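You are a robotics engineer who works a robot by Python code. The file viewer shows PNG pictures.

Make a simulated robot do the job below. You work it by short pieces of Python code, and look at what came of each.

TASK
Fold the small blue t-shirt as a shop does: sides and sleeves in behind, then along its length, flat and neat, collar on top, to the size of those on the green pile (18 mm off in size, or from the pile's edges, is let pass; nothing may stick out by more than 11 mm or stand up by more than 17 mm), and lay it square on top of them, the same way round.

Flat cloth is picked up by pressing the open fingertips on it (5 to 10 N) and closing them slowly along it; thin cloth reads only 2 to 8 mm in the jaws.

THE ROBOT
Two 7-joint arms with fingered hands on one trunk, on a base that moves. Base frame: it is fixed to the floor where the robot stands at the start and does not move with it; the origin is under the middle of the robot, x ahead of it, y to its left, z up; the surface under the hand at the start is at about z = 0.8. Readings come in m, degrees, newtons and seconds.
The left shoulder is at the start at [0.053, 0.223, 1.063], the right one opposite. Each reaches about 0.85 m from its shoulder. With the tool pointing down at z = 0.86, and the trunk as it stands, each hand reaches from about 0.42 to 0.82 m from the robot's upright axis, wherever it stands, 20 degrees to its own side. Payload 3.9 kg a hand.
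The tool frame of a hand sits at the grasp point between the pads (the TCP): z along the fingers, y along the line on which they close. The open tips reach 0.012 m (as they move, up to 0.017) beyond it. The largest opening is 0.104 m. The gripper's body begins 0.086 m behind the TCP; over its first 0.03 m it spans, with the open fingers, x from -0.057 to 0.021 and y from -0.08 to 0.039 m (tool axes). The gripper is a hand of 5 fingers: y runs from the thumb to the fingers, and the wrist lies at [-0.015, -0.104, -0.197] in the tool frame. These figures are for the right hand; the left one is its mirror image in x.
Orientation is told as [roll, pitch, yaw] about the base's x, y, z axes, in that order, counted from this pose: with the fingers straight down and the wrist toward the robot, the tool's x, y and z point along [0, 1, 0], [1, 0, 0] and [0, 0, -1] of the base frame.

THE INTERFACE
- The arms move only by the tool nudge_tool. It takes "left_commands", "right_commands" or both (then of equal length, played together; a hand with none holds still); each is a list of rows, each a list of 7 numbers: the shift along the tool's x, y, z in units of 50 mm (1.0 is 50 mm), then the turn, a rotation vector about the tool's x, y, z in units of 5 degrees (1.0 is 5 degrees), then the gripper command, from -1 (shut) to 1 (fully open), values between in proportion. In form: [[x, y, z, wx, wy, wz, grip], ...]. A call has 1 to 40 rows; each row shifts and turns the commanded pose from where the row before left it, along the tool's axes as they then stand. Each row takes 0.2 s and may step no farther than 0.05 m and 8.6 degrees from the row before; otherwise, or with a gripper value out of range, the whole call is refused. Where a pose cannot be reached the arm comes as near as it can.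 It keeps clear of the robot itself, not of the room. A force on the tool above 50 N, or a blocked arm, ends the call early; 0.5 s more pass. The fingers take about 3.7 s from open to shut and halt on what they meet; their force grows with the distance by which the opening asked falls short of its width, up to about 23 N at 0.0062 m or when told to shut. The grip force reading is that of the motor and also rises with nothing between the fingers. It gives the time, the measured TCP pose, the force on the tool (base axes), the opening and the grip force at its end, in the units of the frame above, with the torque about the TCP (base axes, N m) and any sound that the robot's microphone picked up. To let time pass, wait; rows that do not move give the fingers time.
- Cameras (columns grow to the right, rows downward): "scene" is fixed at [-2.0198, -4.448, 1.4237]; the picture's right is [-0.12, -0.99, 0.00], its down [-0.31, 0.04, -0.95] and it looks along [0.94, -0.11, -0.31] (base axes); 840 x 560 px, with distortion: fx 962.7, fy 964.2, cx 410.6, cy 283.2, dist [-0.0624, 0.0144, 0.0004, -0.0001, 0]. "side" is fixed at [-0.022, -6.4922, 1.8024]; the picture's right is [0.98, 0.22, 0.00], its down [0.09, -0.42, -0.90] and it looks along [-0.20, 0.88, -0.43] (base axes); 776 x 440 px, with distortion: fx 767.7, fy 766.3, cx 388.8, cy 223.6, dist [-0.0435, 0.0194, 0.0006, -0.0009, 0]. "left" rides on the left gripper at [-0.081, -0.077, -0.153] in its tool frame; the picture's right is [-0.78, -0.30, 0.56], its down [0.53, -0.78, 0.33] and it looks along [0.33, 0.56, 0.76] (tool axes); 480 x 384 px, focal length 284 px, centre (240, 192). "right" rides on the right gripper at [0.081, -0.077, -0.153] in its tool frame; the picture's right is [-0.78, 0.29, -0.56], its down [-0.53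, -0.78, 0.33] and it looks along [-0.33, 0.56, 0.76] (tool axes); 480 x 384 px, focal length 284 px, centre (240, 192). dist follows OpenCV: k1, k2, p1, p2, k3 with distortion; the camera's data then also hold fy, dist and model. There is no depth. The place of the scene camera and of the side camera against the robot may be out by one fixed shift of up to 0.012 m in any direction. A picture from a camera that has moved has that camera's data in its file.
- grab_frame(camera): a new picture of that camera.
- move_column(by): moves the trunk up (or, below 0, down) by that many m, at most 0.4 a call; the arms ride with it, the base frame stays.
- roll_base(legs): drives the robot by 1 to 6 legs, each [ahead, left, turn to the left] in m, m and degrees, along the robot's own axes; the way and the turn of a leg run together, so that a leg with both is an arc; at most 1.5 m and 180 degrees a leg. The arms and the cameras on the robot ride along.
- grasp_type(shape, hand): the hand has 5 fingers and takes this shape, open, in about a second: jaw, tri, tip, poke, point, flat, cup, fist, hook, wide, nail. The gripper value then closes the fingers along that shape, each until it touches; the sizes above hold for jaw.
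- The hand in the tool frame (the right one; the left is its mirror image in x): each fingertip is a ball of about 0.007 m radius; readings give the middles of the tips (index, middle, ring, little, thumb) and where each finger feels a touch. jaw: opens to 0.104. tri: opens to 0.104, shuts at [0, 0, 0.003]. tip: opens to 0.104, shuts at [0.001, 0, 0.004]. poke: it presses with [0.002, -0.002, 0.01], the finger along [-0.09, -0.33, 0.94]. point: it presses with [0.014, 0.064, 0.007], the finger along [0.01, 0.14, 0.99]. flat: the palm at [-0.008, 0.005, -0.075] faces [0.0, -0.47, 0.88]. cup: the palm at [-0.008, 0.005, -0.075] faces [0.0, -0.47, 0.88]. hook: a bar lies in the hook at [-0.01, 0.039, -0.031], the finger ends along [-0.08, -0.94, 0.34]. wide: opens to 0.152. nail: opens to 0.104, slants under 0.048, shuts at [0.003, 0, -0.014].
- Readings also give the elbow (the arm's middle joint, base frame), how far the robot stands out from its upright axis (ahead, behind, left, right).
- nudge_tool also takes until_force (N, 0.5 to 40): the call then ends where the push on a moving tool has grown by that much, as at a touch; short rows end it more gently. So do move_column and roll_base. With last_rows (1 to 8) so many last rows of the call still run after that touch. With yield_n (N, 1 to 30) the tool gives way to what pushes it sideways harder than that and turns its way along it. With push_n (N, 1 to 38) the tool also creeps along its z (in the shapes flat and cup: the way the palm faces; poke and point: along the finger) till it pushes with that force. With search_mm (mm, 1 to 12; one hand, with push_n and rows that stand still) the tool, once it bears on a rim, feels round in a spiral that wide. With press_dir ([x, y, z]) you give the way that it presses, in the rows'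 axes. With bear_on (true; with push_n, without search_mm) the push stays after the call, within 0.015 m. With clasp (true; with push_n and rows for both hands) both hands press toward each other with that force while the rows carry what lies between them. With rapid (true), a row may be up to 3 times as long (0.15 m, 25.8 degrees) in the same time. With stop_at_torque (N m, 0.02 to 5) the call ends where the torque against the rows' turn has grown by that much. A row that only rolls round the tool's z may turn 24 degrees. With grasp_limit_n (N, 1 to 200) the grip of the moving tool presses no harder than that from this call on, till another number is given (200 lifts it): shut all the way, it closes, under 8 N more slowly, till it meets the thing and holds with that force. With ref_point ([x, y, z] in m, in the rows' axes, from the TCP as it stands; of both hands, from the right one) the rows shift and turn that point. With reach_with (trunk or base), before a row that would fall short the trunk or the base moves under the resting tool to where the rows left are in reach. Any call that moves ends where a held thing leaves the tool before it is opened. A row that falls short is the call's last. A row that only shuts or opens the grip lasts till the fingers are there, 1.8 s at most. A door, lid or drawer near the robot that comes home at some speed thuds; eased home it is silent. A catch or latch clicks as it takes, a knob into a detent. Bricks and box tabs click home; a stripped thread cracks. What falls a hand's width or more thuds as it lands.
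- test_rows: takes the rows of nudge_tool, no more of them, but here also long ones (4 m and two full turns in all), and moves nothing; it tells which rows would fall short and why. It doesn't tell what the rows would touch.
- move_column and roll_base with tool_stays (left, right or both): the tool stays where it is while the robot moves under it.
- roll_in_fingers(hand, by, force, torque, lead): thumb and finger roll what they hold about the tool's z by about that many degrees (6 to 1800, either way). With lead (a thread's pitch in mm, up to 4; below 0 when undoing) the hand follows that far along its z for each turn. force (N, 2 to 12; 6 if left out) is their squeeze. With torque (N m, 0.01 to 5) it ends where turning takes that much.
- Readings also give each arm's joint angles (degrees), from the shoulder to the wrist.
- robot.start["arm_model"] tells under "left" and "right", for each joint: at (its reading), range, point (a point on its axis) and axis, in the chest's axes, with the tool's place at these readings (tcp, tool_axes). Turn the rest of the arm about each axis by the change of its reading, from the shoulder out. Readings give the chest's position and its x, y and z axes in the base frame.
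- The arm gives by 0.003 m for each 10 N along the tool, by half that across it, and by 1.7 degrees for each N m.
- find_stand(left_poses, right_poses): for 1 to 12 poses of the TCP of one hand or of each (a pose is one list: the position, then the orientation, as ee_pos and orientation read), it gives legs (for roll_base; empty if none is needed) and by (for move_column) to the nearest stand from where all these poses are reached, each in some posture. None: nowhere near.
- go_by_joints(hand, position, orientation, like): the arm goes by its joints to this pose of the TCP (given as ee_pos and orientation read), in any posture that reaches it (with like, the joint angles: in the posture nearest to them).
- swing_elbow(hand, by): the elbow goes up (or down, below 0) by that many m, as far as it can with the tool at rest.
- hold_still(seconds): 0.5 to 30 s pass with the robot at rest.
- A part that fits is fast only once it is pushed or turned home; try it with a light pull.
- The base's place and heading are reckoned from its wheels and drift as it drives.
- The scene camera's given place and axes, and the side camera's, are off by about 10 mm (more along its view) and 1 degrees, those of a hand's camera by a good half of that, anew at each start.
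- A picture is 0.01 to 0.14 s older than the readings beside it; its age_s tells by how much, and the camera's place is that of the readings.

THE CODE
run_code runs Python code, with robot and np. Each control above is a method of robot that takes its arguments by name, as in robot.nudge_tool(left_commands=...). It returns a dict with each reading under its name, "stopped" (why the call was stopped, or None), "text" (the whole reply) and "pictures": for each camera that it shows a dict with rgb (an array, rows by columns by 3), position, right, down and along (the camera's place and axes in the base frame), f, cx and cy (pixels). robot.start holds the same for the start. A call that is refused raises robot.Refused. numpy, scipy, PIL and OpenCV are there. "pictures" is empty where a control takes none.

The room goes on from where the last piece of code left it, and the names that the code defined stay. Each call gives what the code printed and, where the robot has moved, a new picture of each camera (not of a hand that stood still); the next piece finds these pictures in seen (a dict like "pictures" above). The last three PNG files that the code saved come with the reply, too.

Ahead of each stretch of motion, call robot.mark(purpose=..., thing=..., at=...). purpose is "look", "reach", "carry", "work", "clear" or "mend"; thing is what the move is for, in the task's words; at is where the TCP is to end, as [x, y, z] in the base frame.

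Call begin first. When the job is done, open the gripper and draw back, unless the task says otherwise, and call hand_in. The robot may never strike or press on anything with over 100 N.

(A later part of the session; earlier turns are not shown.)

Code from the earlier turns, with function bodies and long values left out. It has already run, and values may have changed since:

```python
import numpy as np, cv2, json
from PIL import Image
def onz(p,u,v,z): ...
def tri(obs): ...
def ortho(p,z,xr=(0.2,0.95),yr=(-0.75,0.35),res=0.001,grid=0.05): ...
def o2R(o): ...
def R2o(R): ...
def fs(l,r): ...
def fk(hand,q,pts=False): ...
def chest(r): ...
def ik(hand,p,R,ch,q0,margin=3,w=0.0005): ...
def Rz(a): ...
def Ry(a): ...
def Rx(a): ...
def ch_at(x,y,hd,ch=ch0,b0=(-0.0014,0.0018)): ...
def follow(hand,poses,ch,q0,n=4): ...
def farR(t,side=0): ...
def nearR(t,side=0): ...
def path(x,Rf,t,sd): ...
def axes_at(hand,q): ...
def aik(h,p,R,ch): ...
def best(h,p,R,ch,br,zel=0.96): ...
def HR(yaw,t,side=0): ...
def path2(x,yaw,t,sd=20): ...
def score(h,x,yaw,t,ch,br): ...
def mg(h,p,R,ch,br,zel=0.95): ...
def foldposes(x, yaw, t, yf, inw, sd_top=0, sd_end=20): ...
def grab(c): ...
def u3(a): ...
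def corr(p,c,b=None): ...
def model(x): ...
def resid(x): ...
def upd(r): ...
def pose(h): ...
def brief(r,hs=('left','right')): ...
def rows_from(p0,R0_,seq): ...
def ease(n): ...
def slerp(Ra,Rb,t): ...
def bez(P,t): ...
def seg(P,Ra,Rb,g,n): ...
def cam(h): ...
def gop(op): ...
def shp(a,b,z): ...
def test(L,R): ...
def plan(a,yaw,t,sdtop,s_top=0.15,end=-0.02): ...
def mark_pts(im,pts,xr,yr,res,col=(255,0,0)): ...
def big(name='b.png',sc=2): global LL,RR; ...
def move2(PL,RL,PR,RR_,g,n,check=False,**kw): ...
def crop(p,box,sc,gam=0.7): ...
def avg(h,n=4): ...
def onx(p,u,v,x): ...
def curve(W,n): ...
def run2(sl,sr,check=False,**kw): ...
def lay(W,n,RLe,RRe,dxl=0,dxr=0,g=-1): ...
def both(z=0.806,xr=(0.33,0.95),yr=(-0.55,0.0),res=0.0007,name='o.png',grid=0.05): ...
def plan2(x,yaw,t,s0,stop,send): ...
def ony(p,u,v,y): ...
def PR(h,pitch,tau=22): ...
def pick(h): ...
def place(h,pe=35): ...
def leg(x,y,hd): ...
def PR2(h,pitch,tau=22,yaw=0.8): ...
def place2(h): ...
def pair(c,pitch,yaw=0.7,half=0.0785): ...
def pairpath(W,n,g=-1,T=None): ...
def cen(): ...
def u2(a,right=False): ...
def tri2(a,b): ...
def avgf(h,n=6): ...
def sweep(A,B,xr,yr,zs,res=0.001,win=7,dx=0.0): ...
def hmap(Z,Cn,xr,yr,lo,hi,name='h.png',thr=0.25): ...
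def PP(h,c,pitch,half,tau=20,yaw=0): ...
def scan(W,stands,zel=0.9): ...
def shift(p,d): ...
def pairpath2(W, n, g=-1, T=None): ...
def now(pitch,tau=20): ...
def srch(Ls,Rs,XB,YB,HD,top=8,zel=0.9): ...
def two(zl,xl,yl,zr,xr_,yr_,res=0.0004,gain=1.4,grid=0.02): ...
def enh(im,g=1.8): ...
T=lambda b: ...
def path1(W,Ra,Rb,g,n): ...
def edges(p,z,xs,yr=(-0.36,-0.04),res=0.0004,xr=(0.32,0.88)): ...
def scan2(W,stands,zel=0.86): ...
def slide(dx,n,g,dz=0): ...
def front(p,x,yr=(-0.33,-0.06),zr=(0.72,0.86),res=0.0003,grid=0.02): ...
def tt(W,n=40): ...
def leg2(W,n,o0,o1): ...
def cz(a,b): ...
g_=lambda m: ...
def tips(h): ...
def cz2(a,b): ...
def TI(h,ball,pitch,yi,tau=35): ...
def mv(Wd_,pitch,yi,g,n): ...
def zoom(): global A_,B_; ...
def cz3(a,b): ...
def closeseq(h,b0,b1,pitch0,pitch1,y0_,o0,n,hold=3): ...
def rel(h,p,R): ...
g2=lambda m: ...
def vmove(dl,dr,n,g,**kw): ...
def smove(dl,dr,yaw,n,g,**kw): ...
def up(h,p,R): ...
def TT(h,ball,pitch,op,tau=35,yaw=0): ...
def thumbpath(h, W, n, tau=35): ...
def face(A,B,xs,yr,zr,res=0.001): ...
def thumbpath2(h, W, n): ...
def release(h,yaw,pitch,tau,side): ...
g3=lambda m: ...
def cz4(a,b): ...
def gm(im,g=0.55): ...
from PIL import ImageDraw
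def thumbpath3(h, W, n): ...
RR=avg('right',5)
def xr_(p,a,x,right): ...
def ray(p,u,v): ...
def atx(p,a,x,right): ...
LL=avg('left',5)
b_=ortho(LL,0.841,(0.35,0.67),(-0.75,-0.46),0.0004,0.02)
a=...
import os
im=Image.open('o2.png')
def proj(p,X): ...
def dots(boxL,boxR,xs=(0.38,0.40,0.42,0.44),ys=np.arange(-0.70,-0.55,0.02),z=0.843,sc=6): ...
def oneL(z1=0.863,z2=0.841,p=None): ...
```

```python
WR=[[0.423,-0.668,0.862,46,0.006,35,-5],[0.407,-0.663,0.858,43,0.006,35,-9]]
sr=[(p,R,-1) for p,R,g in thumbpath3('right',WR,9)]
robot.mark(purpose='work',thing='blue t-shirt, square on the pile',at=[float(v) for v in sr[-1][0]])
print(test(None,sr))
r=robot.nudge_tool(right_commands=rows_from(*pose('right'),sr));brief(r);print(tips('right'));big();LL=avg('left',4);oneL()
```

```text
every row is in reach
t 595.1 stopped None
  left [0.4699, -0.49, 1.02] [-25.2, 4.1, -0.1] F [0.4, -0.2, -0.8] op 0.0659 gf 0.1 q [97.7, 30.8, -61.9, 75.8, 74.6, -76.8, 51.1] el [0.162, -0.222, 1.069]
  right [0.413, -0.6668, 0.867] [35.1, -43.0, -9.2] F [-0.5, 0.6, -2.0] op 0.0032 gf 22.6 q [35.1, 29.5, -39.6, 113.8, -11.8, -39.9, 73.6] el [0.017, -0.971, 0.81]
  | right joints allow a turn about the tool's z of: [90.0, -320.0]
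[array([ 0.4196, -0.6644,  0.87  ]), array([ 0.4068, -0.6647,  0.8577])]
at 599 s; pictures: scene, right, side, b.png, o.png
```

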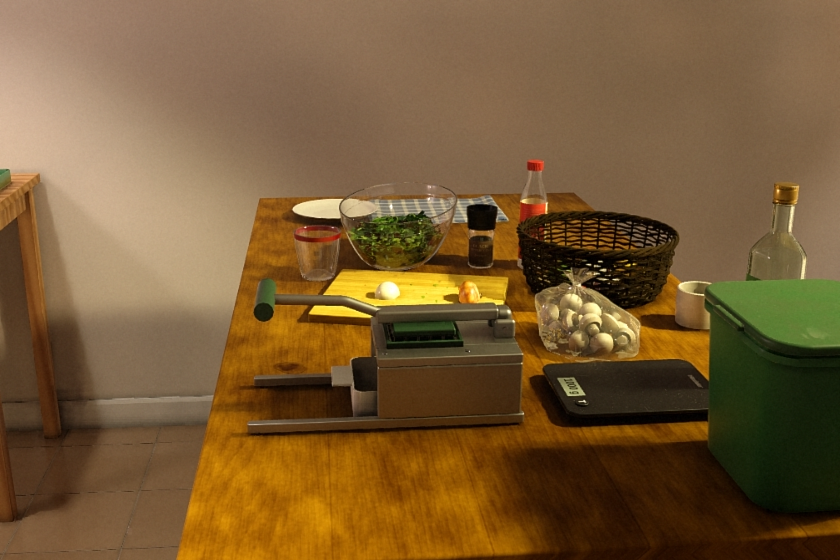

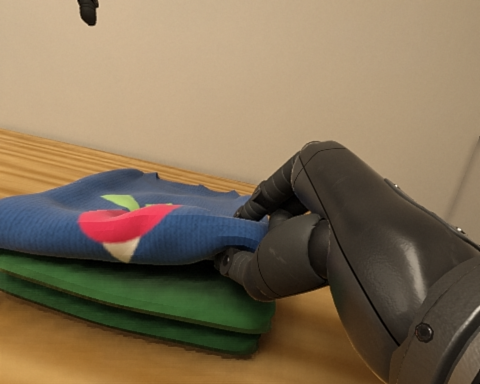

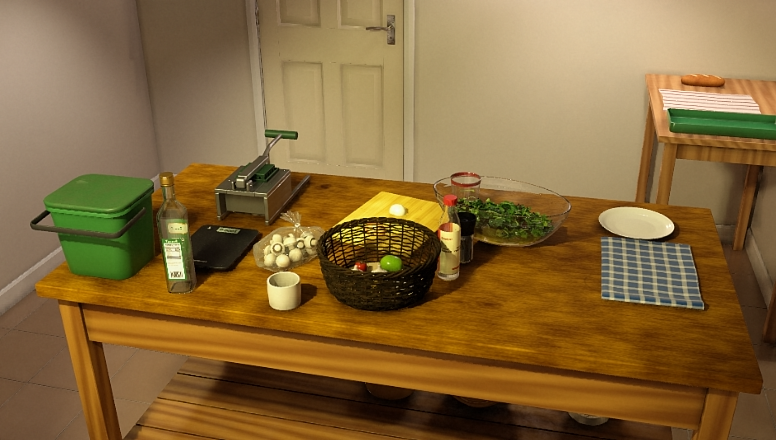

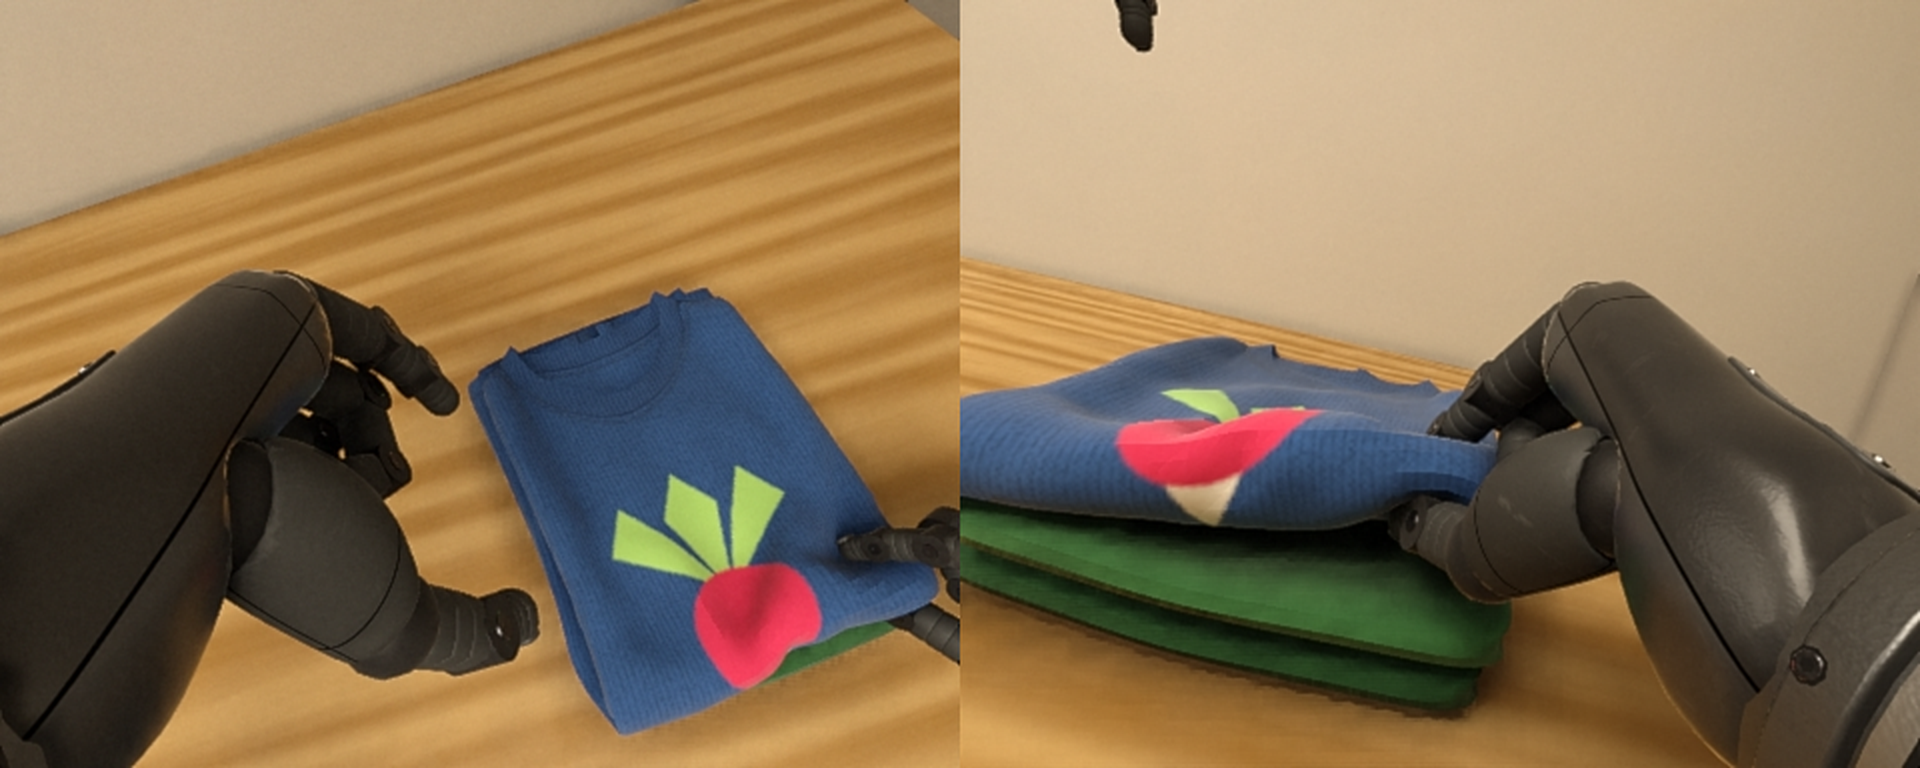

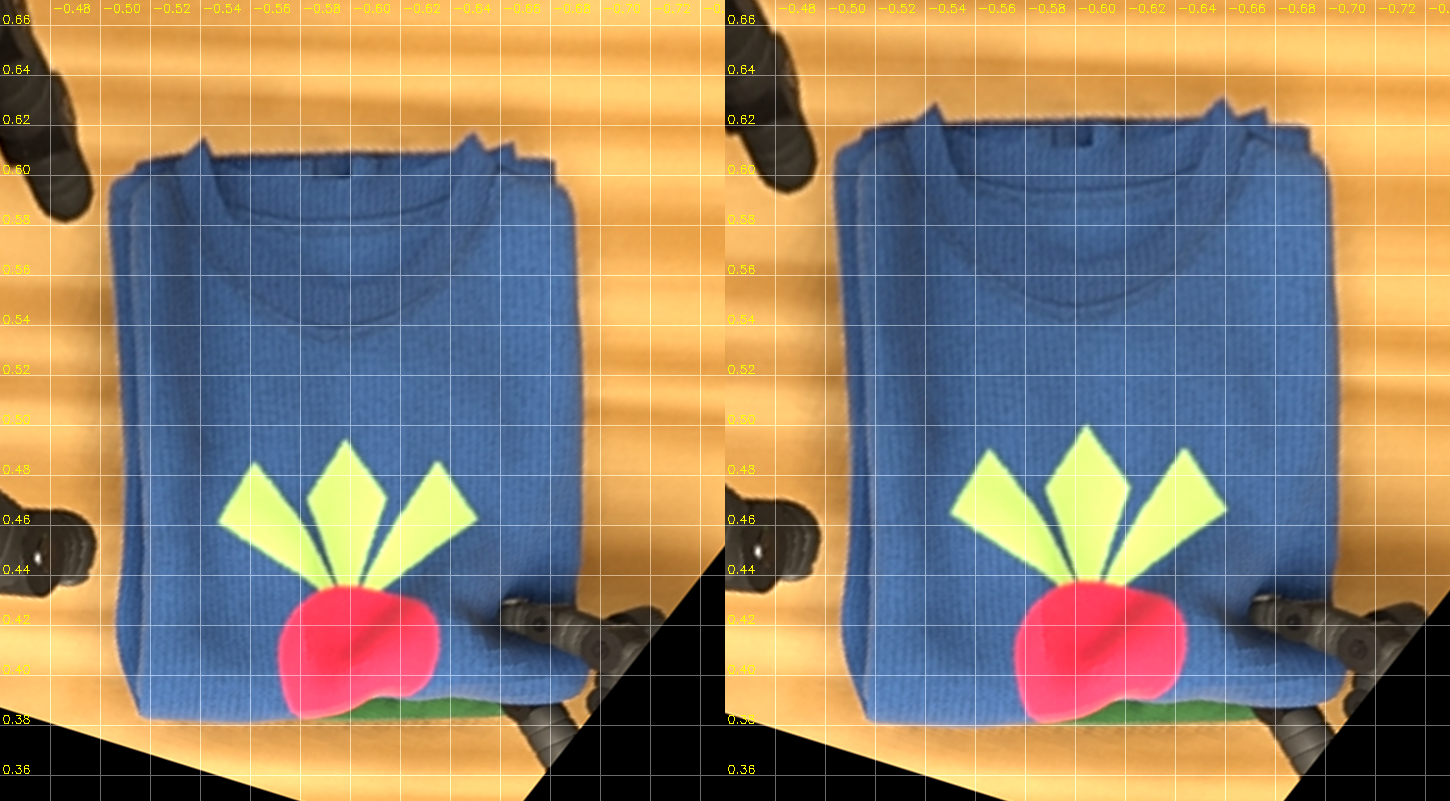

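```python
s=release('right',-9,43,35,-0.02)
p,R,g=s[-1]
s+=path1([p,[0.39,-0.71,0.95],[0.47,-0.725,1.02]],R,PR('right',-4,25),gop(0.066),14)
robot.mark(purpose='clear',thing='blue t-shirt',at=[float(v) for v in s[-1][0]])
print(test(None,s))
r=robot.nudge_tool(right_commands=rows_from(*pose('right'),s));brief(r);big();LL=avg('left',4);RR=avg('right',4)
two(0.862,(0.35,0.67),(-0.75,-0.46),0.862,(0.35,0.67),(-0.75,-0.46))
xr,yr=(0.36,0.65),(-0.73,-0.48)
Z,Cn=sweep(LL,RR,xr,yr,np.arange(0.83,0.90,0.001),dx=0.002,win=5);hmap(Z,Cn,xr,yr,0.84,0.89)
```

```text
every row is in reach
t 606.3 stopped None
  left [0.47, -0.49, 1.0199] [-25.2, 4.1, -0.1] F [0.3, -0.2, -0.8] op 0.0659 gf 0.1 q [97.7, 30.9, -61.8, 76.0, 74.5, -76.8, 51.2] el [0.162, -0.222, 1.069]
  right [0.4696, -0.7241, 1.0201] [24.7, 4.3, -0.1] F [-0.2, -0.9, -1.6] op 0.0655 gf 0.1 q [87.5, 25.8, -41.0, 76.3, 61.0, -88.9, 45.1] el [0.171, -0.952, 1.02]
  | right joints allow a turn about the tool's z of: [80.0, -80.0]
at 606 s; pictures: scene, right, side, b.png, o.png, h.png
```

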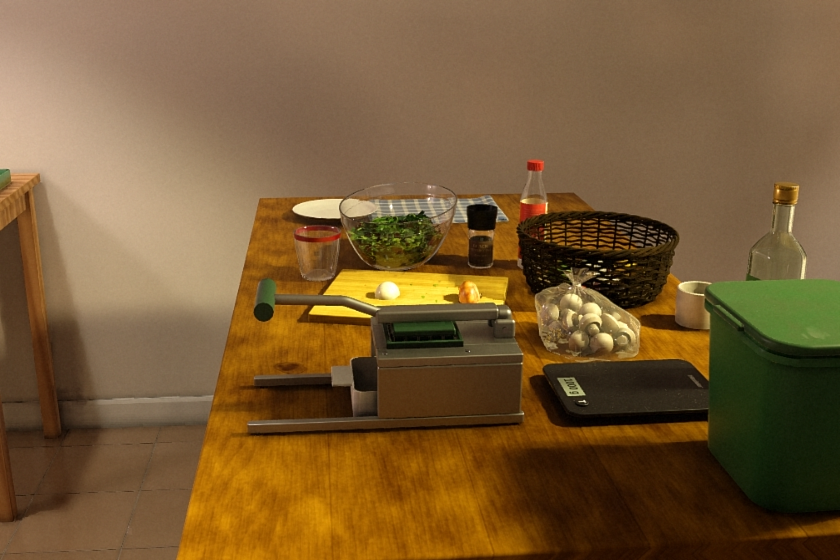

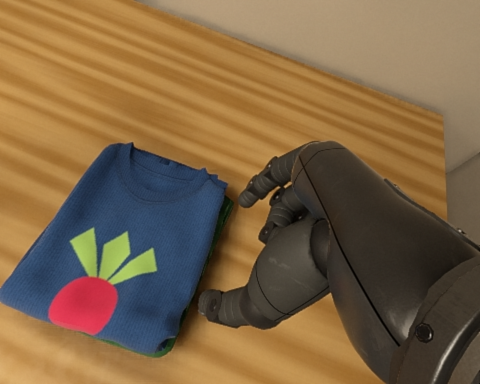

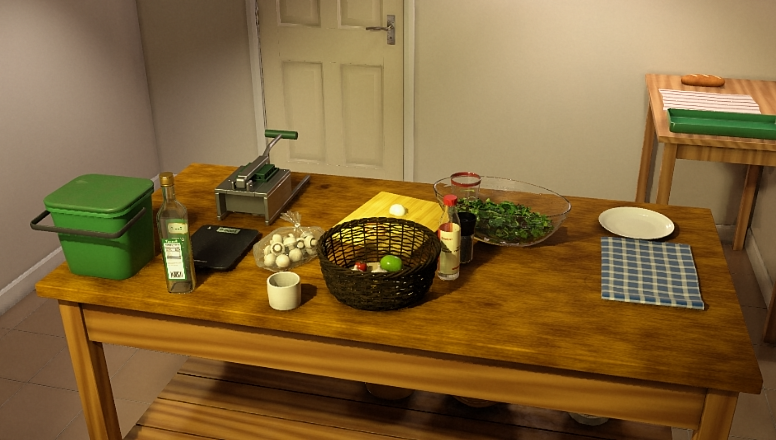

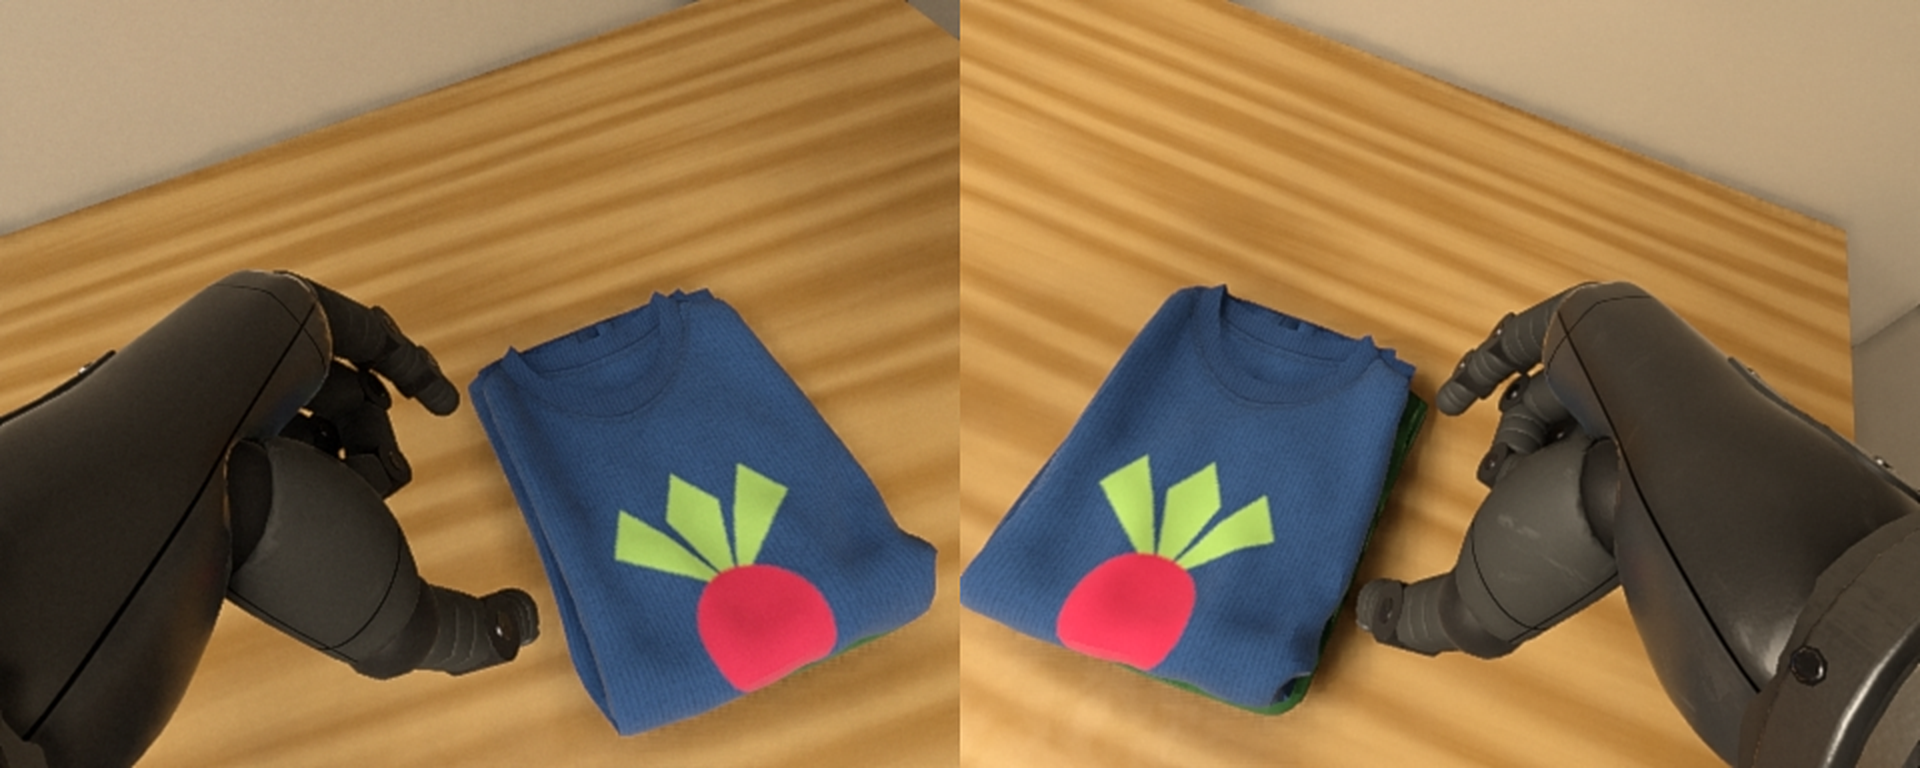

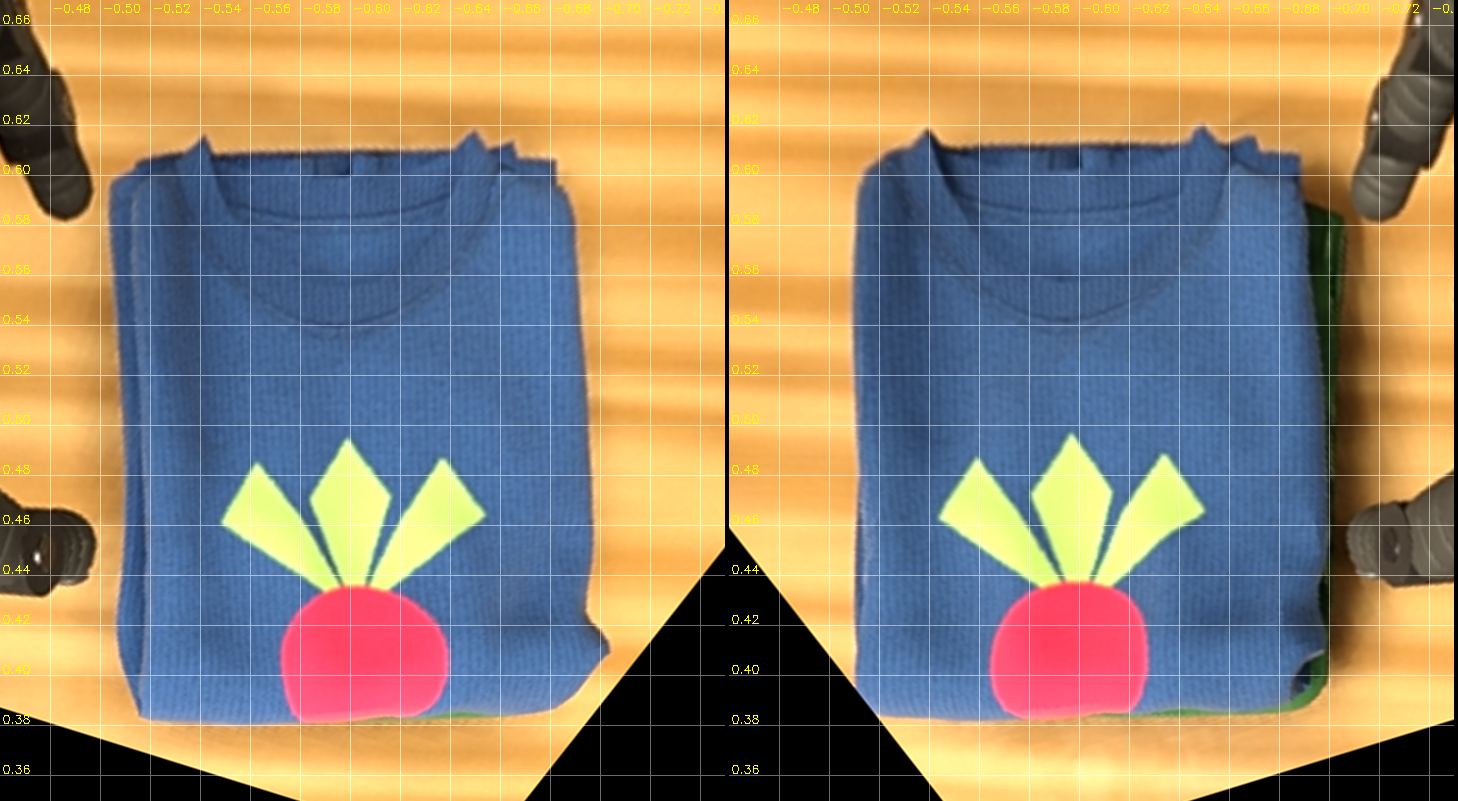

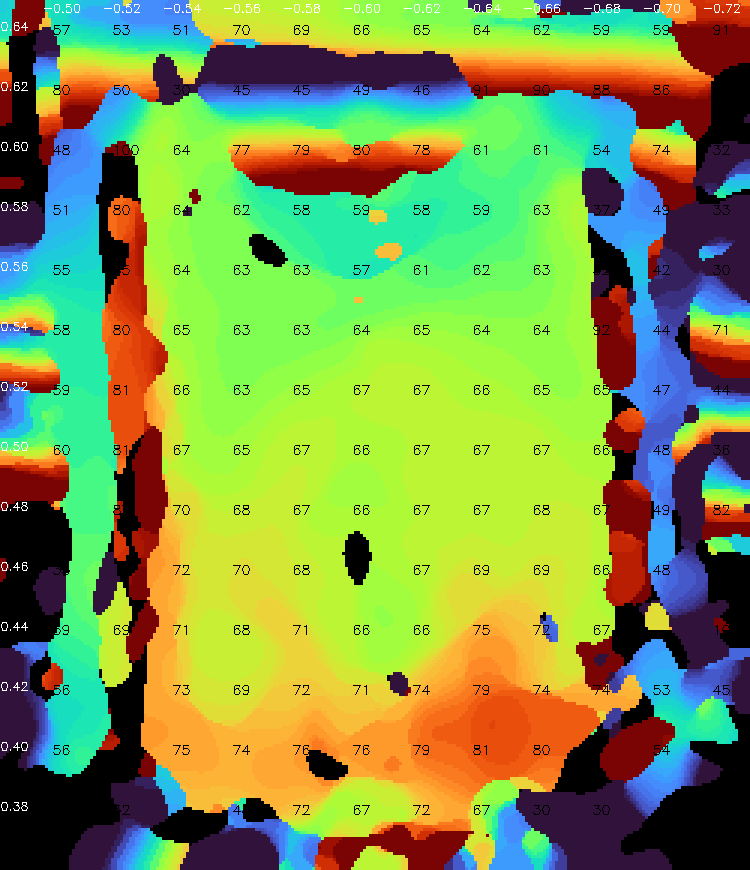

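```python
LL=avg('left',8);RR=avg('right',8)
a=gm(Image.fromarray(LL['rgb']).crop((225,130,385,230)).resize((1440,900),Image.BICUBIC),0.6);a.save('a.png')
c=gm(Image.fromarray(RR['rgb']).crop((90,130,250,230)).resize((1440,900),Image.BICUBIC),0.6);c.save('c.png')
for nm,a,b in (('peakL',(511,346),(1225,284)),('peakR',(657,291),(1371,335)),('step',(680,289),(1394,349)),('hemR',(708,289),(1416,367)),('label',(597,336),(1298,331))): print(nm,tri2(a,b))
```

```text
peakL (array([ 0.6147, -0.5416,  0.8656]), np.float64(0.0012))
peakR (array([ 0.6174, -0.6505,  0.8641]), np.float64(0.0013))
step (array([ 0.6171, -0.6685,  0.8573]), np.float64(0.0015))
hemR (array([ 0.6117, -0.6878,  0.8532]), np.float64(0.0015))
label (array([ 0.6047, -0.6006,  0.8558]), np.float64(0.0013))
at 606 s; pictures: a.png, c.png
```

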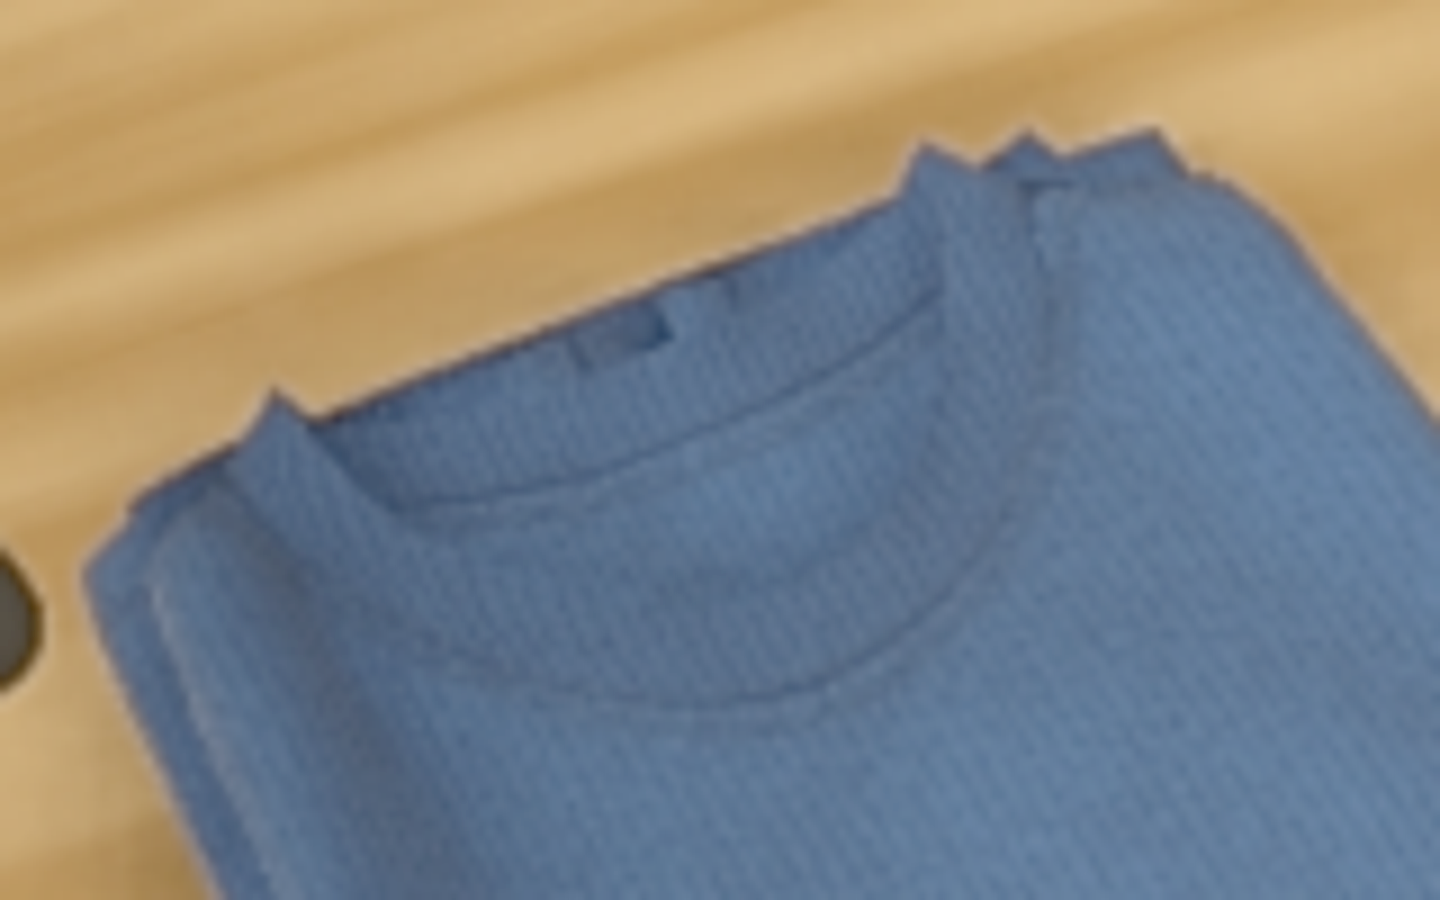

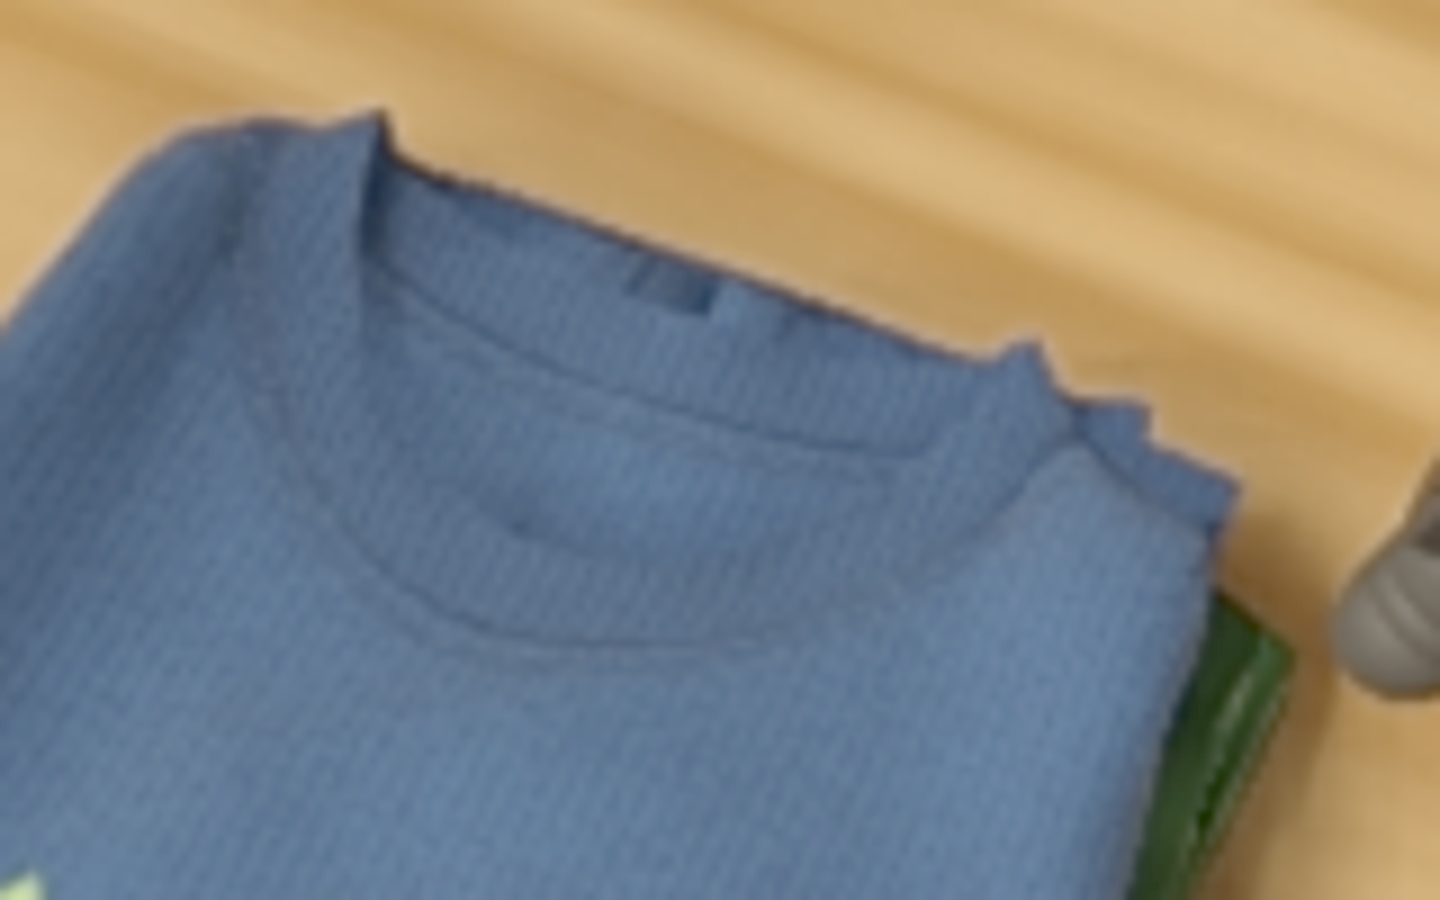

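```python
def goto_thumb(h,ball,pitch,op,tau,yaw,n,via=None):
    p,R=pose(h);pe,Re=TT(h,ball,pitch,op,tau,yaw)
    W=[p]+([via] if via is not None else [])+[pe]
    return path1(W,R,Re,gop(op),n)
bl=np.array([0.594,-0.523,0.884]);br=np.array([0.595,-0.676,0.878])
pl,_=TT('left',bl,25,0.05,25,0);pr,_=TT('right',br,25,0.05,25,0)
sl=goto_thumb('left',bl,25,0.05,25,0,13,via=pl+[-0.03,0.008,0.045]);sr=goto_thumb('right',br,25,0.05,25,0,13,via=pr+[-0.03,-0.008,0.045])
el=[(*TT('left',bl+d,25,0.05,25,0),gop(0.05)) for d in ([0,0,-0.019],[0.012,0.004,-0.019])]
er=[(*TT('right',br+d,25,0.05,25,0),gop(0.05)) for d in ([0,0,-0.016],[0.012,0.004,-0.016])]
t=test(sl+el,sr+er);print(t)
if 'every row' in t:
    robot.mark(purpose='reach',thing='shoulders of the blue t-shirt',at=[float(v) for v in sr[-1][0]])
    r=run2(sl,sr);print(tips('left'),tips('right'));big()
```

```text
every row is in reach
t 609.6 stopped None
  left [0.6228, -0.5219, 0.9003] [-24.9, -24.9, -0.3] F [-0.6, 0.1, -0.8] op 0.0486 gf 0.1 q [83.7, 17.8, -65.2, 51.9, 52.6, -30.9, 39.6] el [0.1809, -0.292, 0.99]
  right [0.6237, -0.6769, 0.8957] [25.1, -25.3, -0.3] F [-0.4, 0.0, -1.5] op 0.0488 gf 0.1 q [76.0, 13.6, -45.6, 52.3, 42.8, -36.6, 30.1] el [0.175, -0.884, 0.953]
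  | left joints allow a turn about the tool's z of: [0.0, -70.0]
  | right joints allow a turn about the tool's z of: [70.0, -10.0]
[array([ 0.653 , -0.5236,  0.9104]), array([ 0.5939, -0.5233,  0.884 ])] [array([ 0.6546, -0.6746,  0.9056]), array([ 0.5944, -0.675 ,  0.8787])]
at 610 s; pictures: scene, right, left, side, b.png
```

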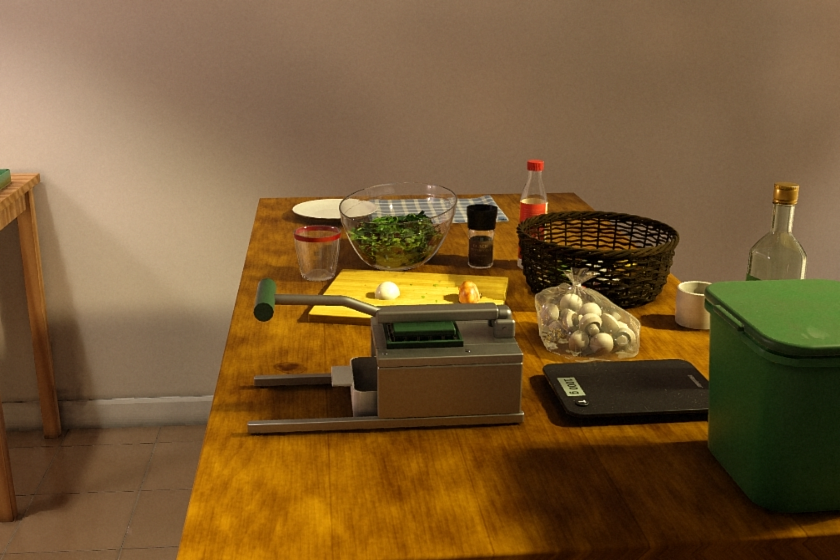

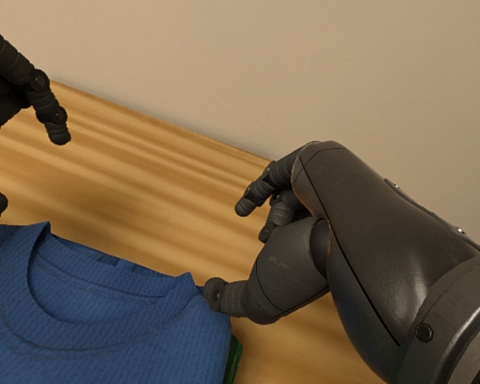

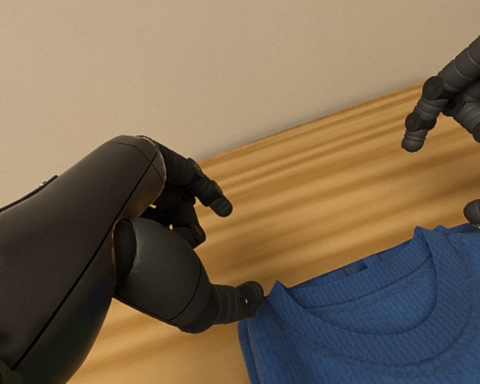

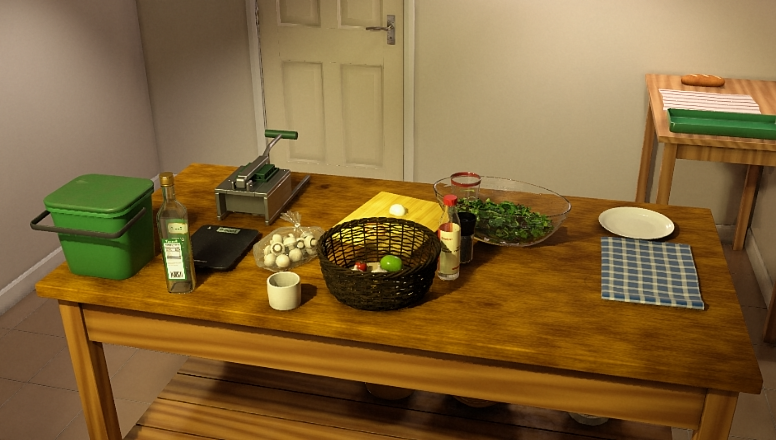

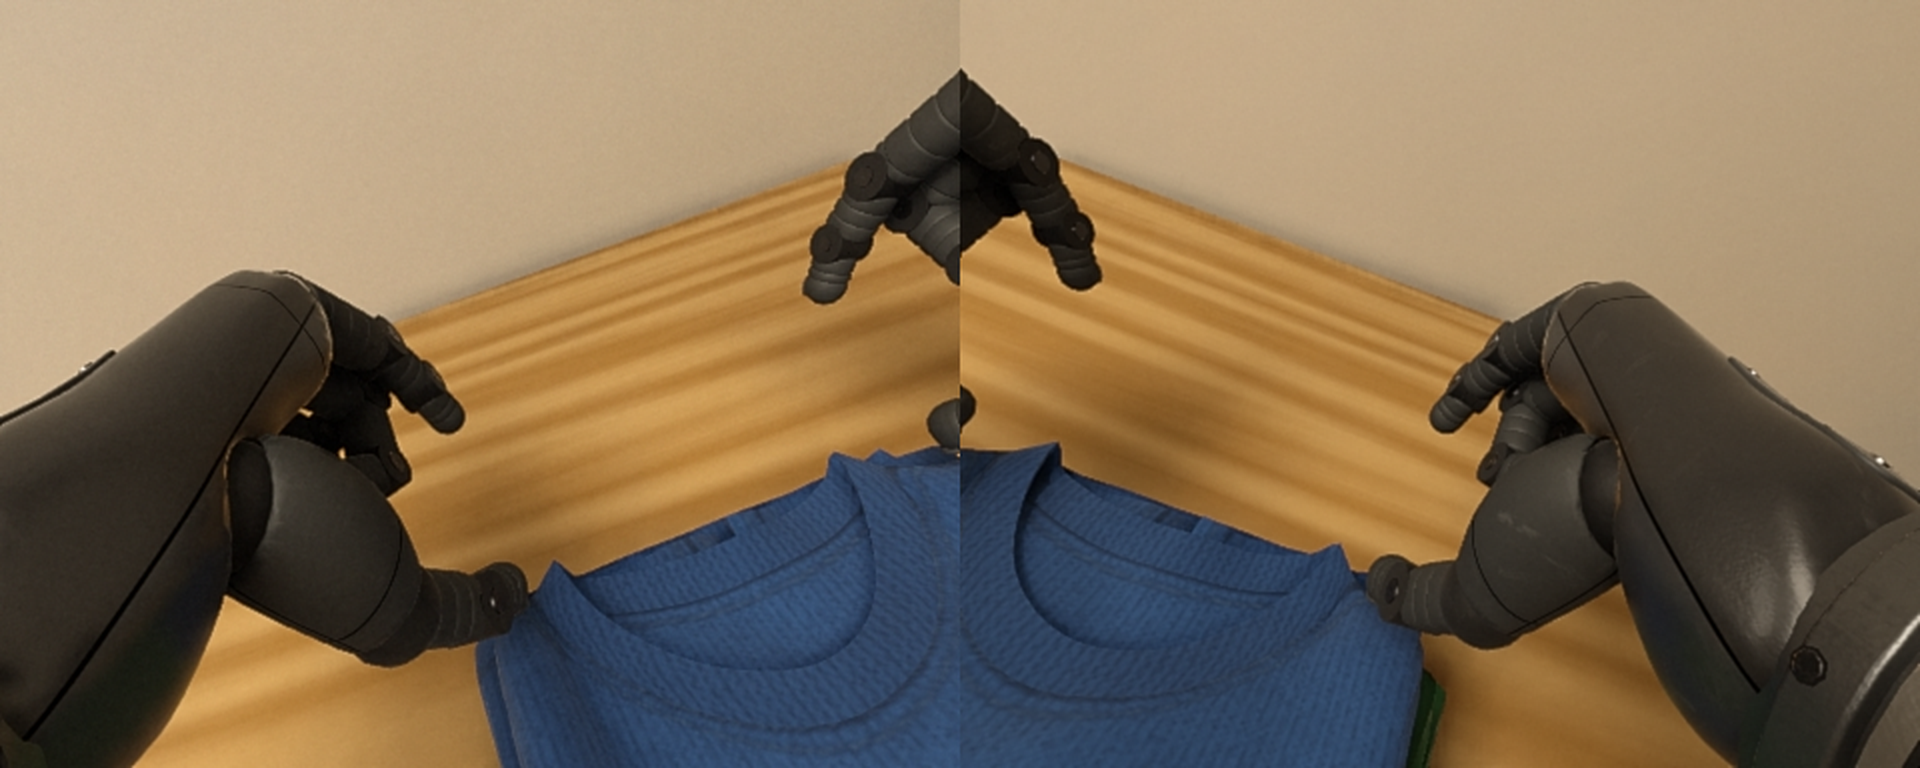

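```python
def far(tag=''):
    two(0.862,(0.53,0.66),(-0.72,-0.48),0.862,(0.53,0.66),(-0.72,-0.48),res=0.0003)
for nm,a,b in (('peakL',(555,561),(1058,442)),('peakR',(834,452),(1340,544)),('label',(735,535),(1194,530))): print(nm,tri2(a,b))
robot.mark(purpose='work',thing='top half of the blue t-shirt',at=[0.634,-0.674,0.879])
r=vmove([-0.002,-0.001,-0.018],[-0.002,0.0,-0.0155],6,gop(0.05));print(tips('left'),tips('right'));big();far()
```

```text
peakL (array([ 0.6152, -0.5432,  0.8658]), np.float64(0.0013))
peakR (array([ 0.6191, -0.6495,  0.8625]), np.float64(0.001))
label (array([ 0.604 , -0.6018,  0.8604]), np.float64(0.0016))
t 611.7 stopped None
  left [0.6212, -0.5231, 0.8823] [-25.0, -24.9, -0.2] F [-0.3, 0.0, -0.8] op 0.0486 gf 0.0 q [81.9, 17.7, -65.1, 51.8, 51.0, -29.4, 40.3] el [0.179, -0.293, 0.98]
  right [0.6221, -0.6767, 0.8796] [25.2, -25.3, -0.3] F [-0.6, 0.0, -1.5] op 0.0488 gf 0.0 q [74.5, 13.6, -45.6, 52.2, 42.2, -35.2, 30.1] el [0.172, -0.884, 0.944]
  | left joints allow a turn about the tool's z of: [0.0, -70.0]
  | right joints allow a turn about the tool's z of: [70.0, -10.0]
[array([ 0.6514, -0.5248,  0.8924]), array([ 0.5923, -0.5245,  0.866 ])] [array([ 0.653 , -0.6744,  0.8895]), array([ 0.5928, -0.6748,  0.8626])]
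at 612 s; pictures: scene, right, left, side, b.png, o.png
```

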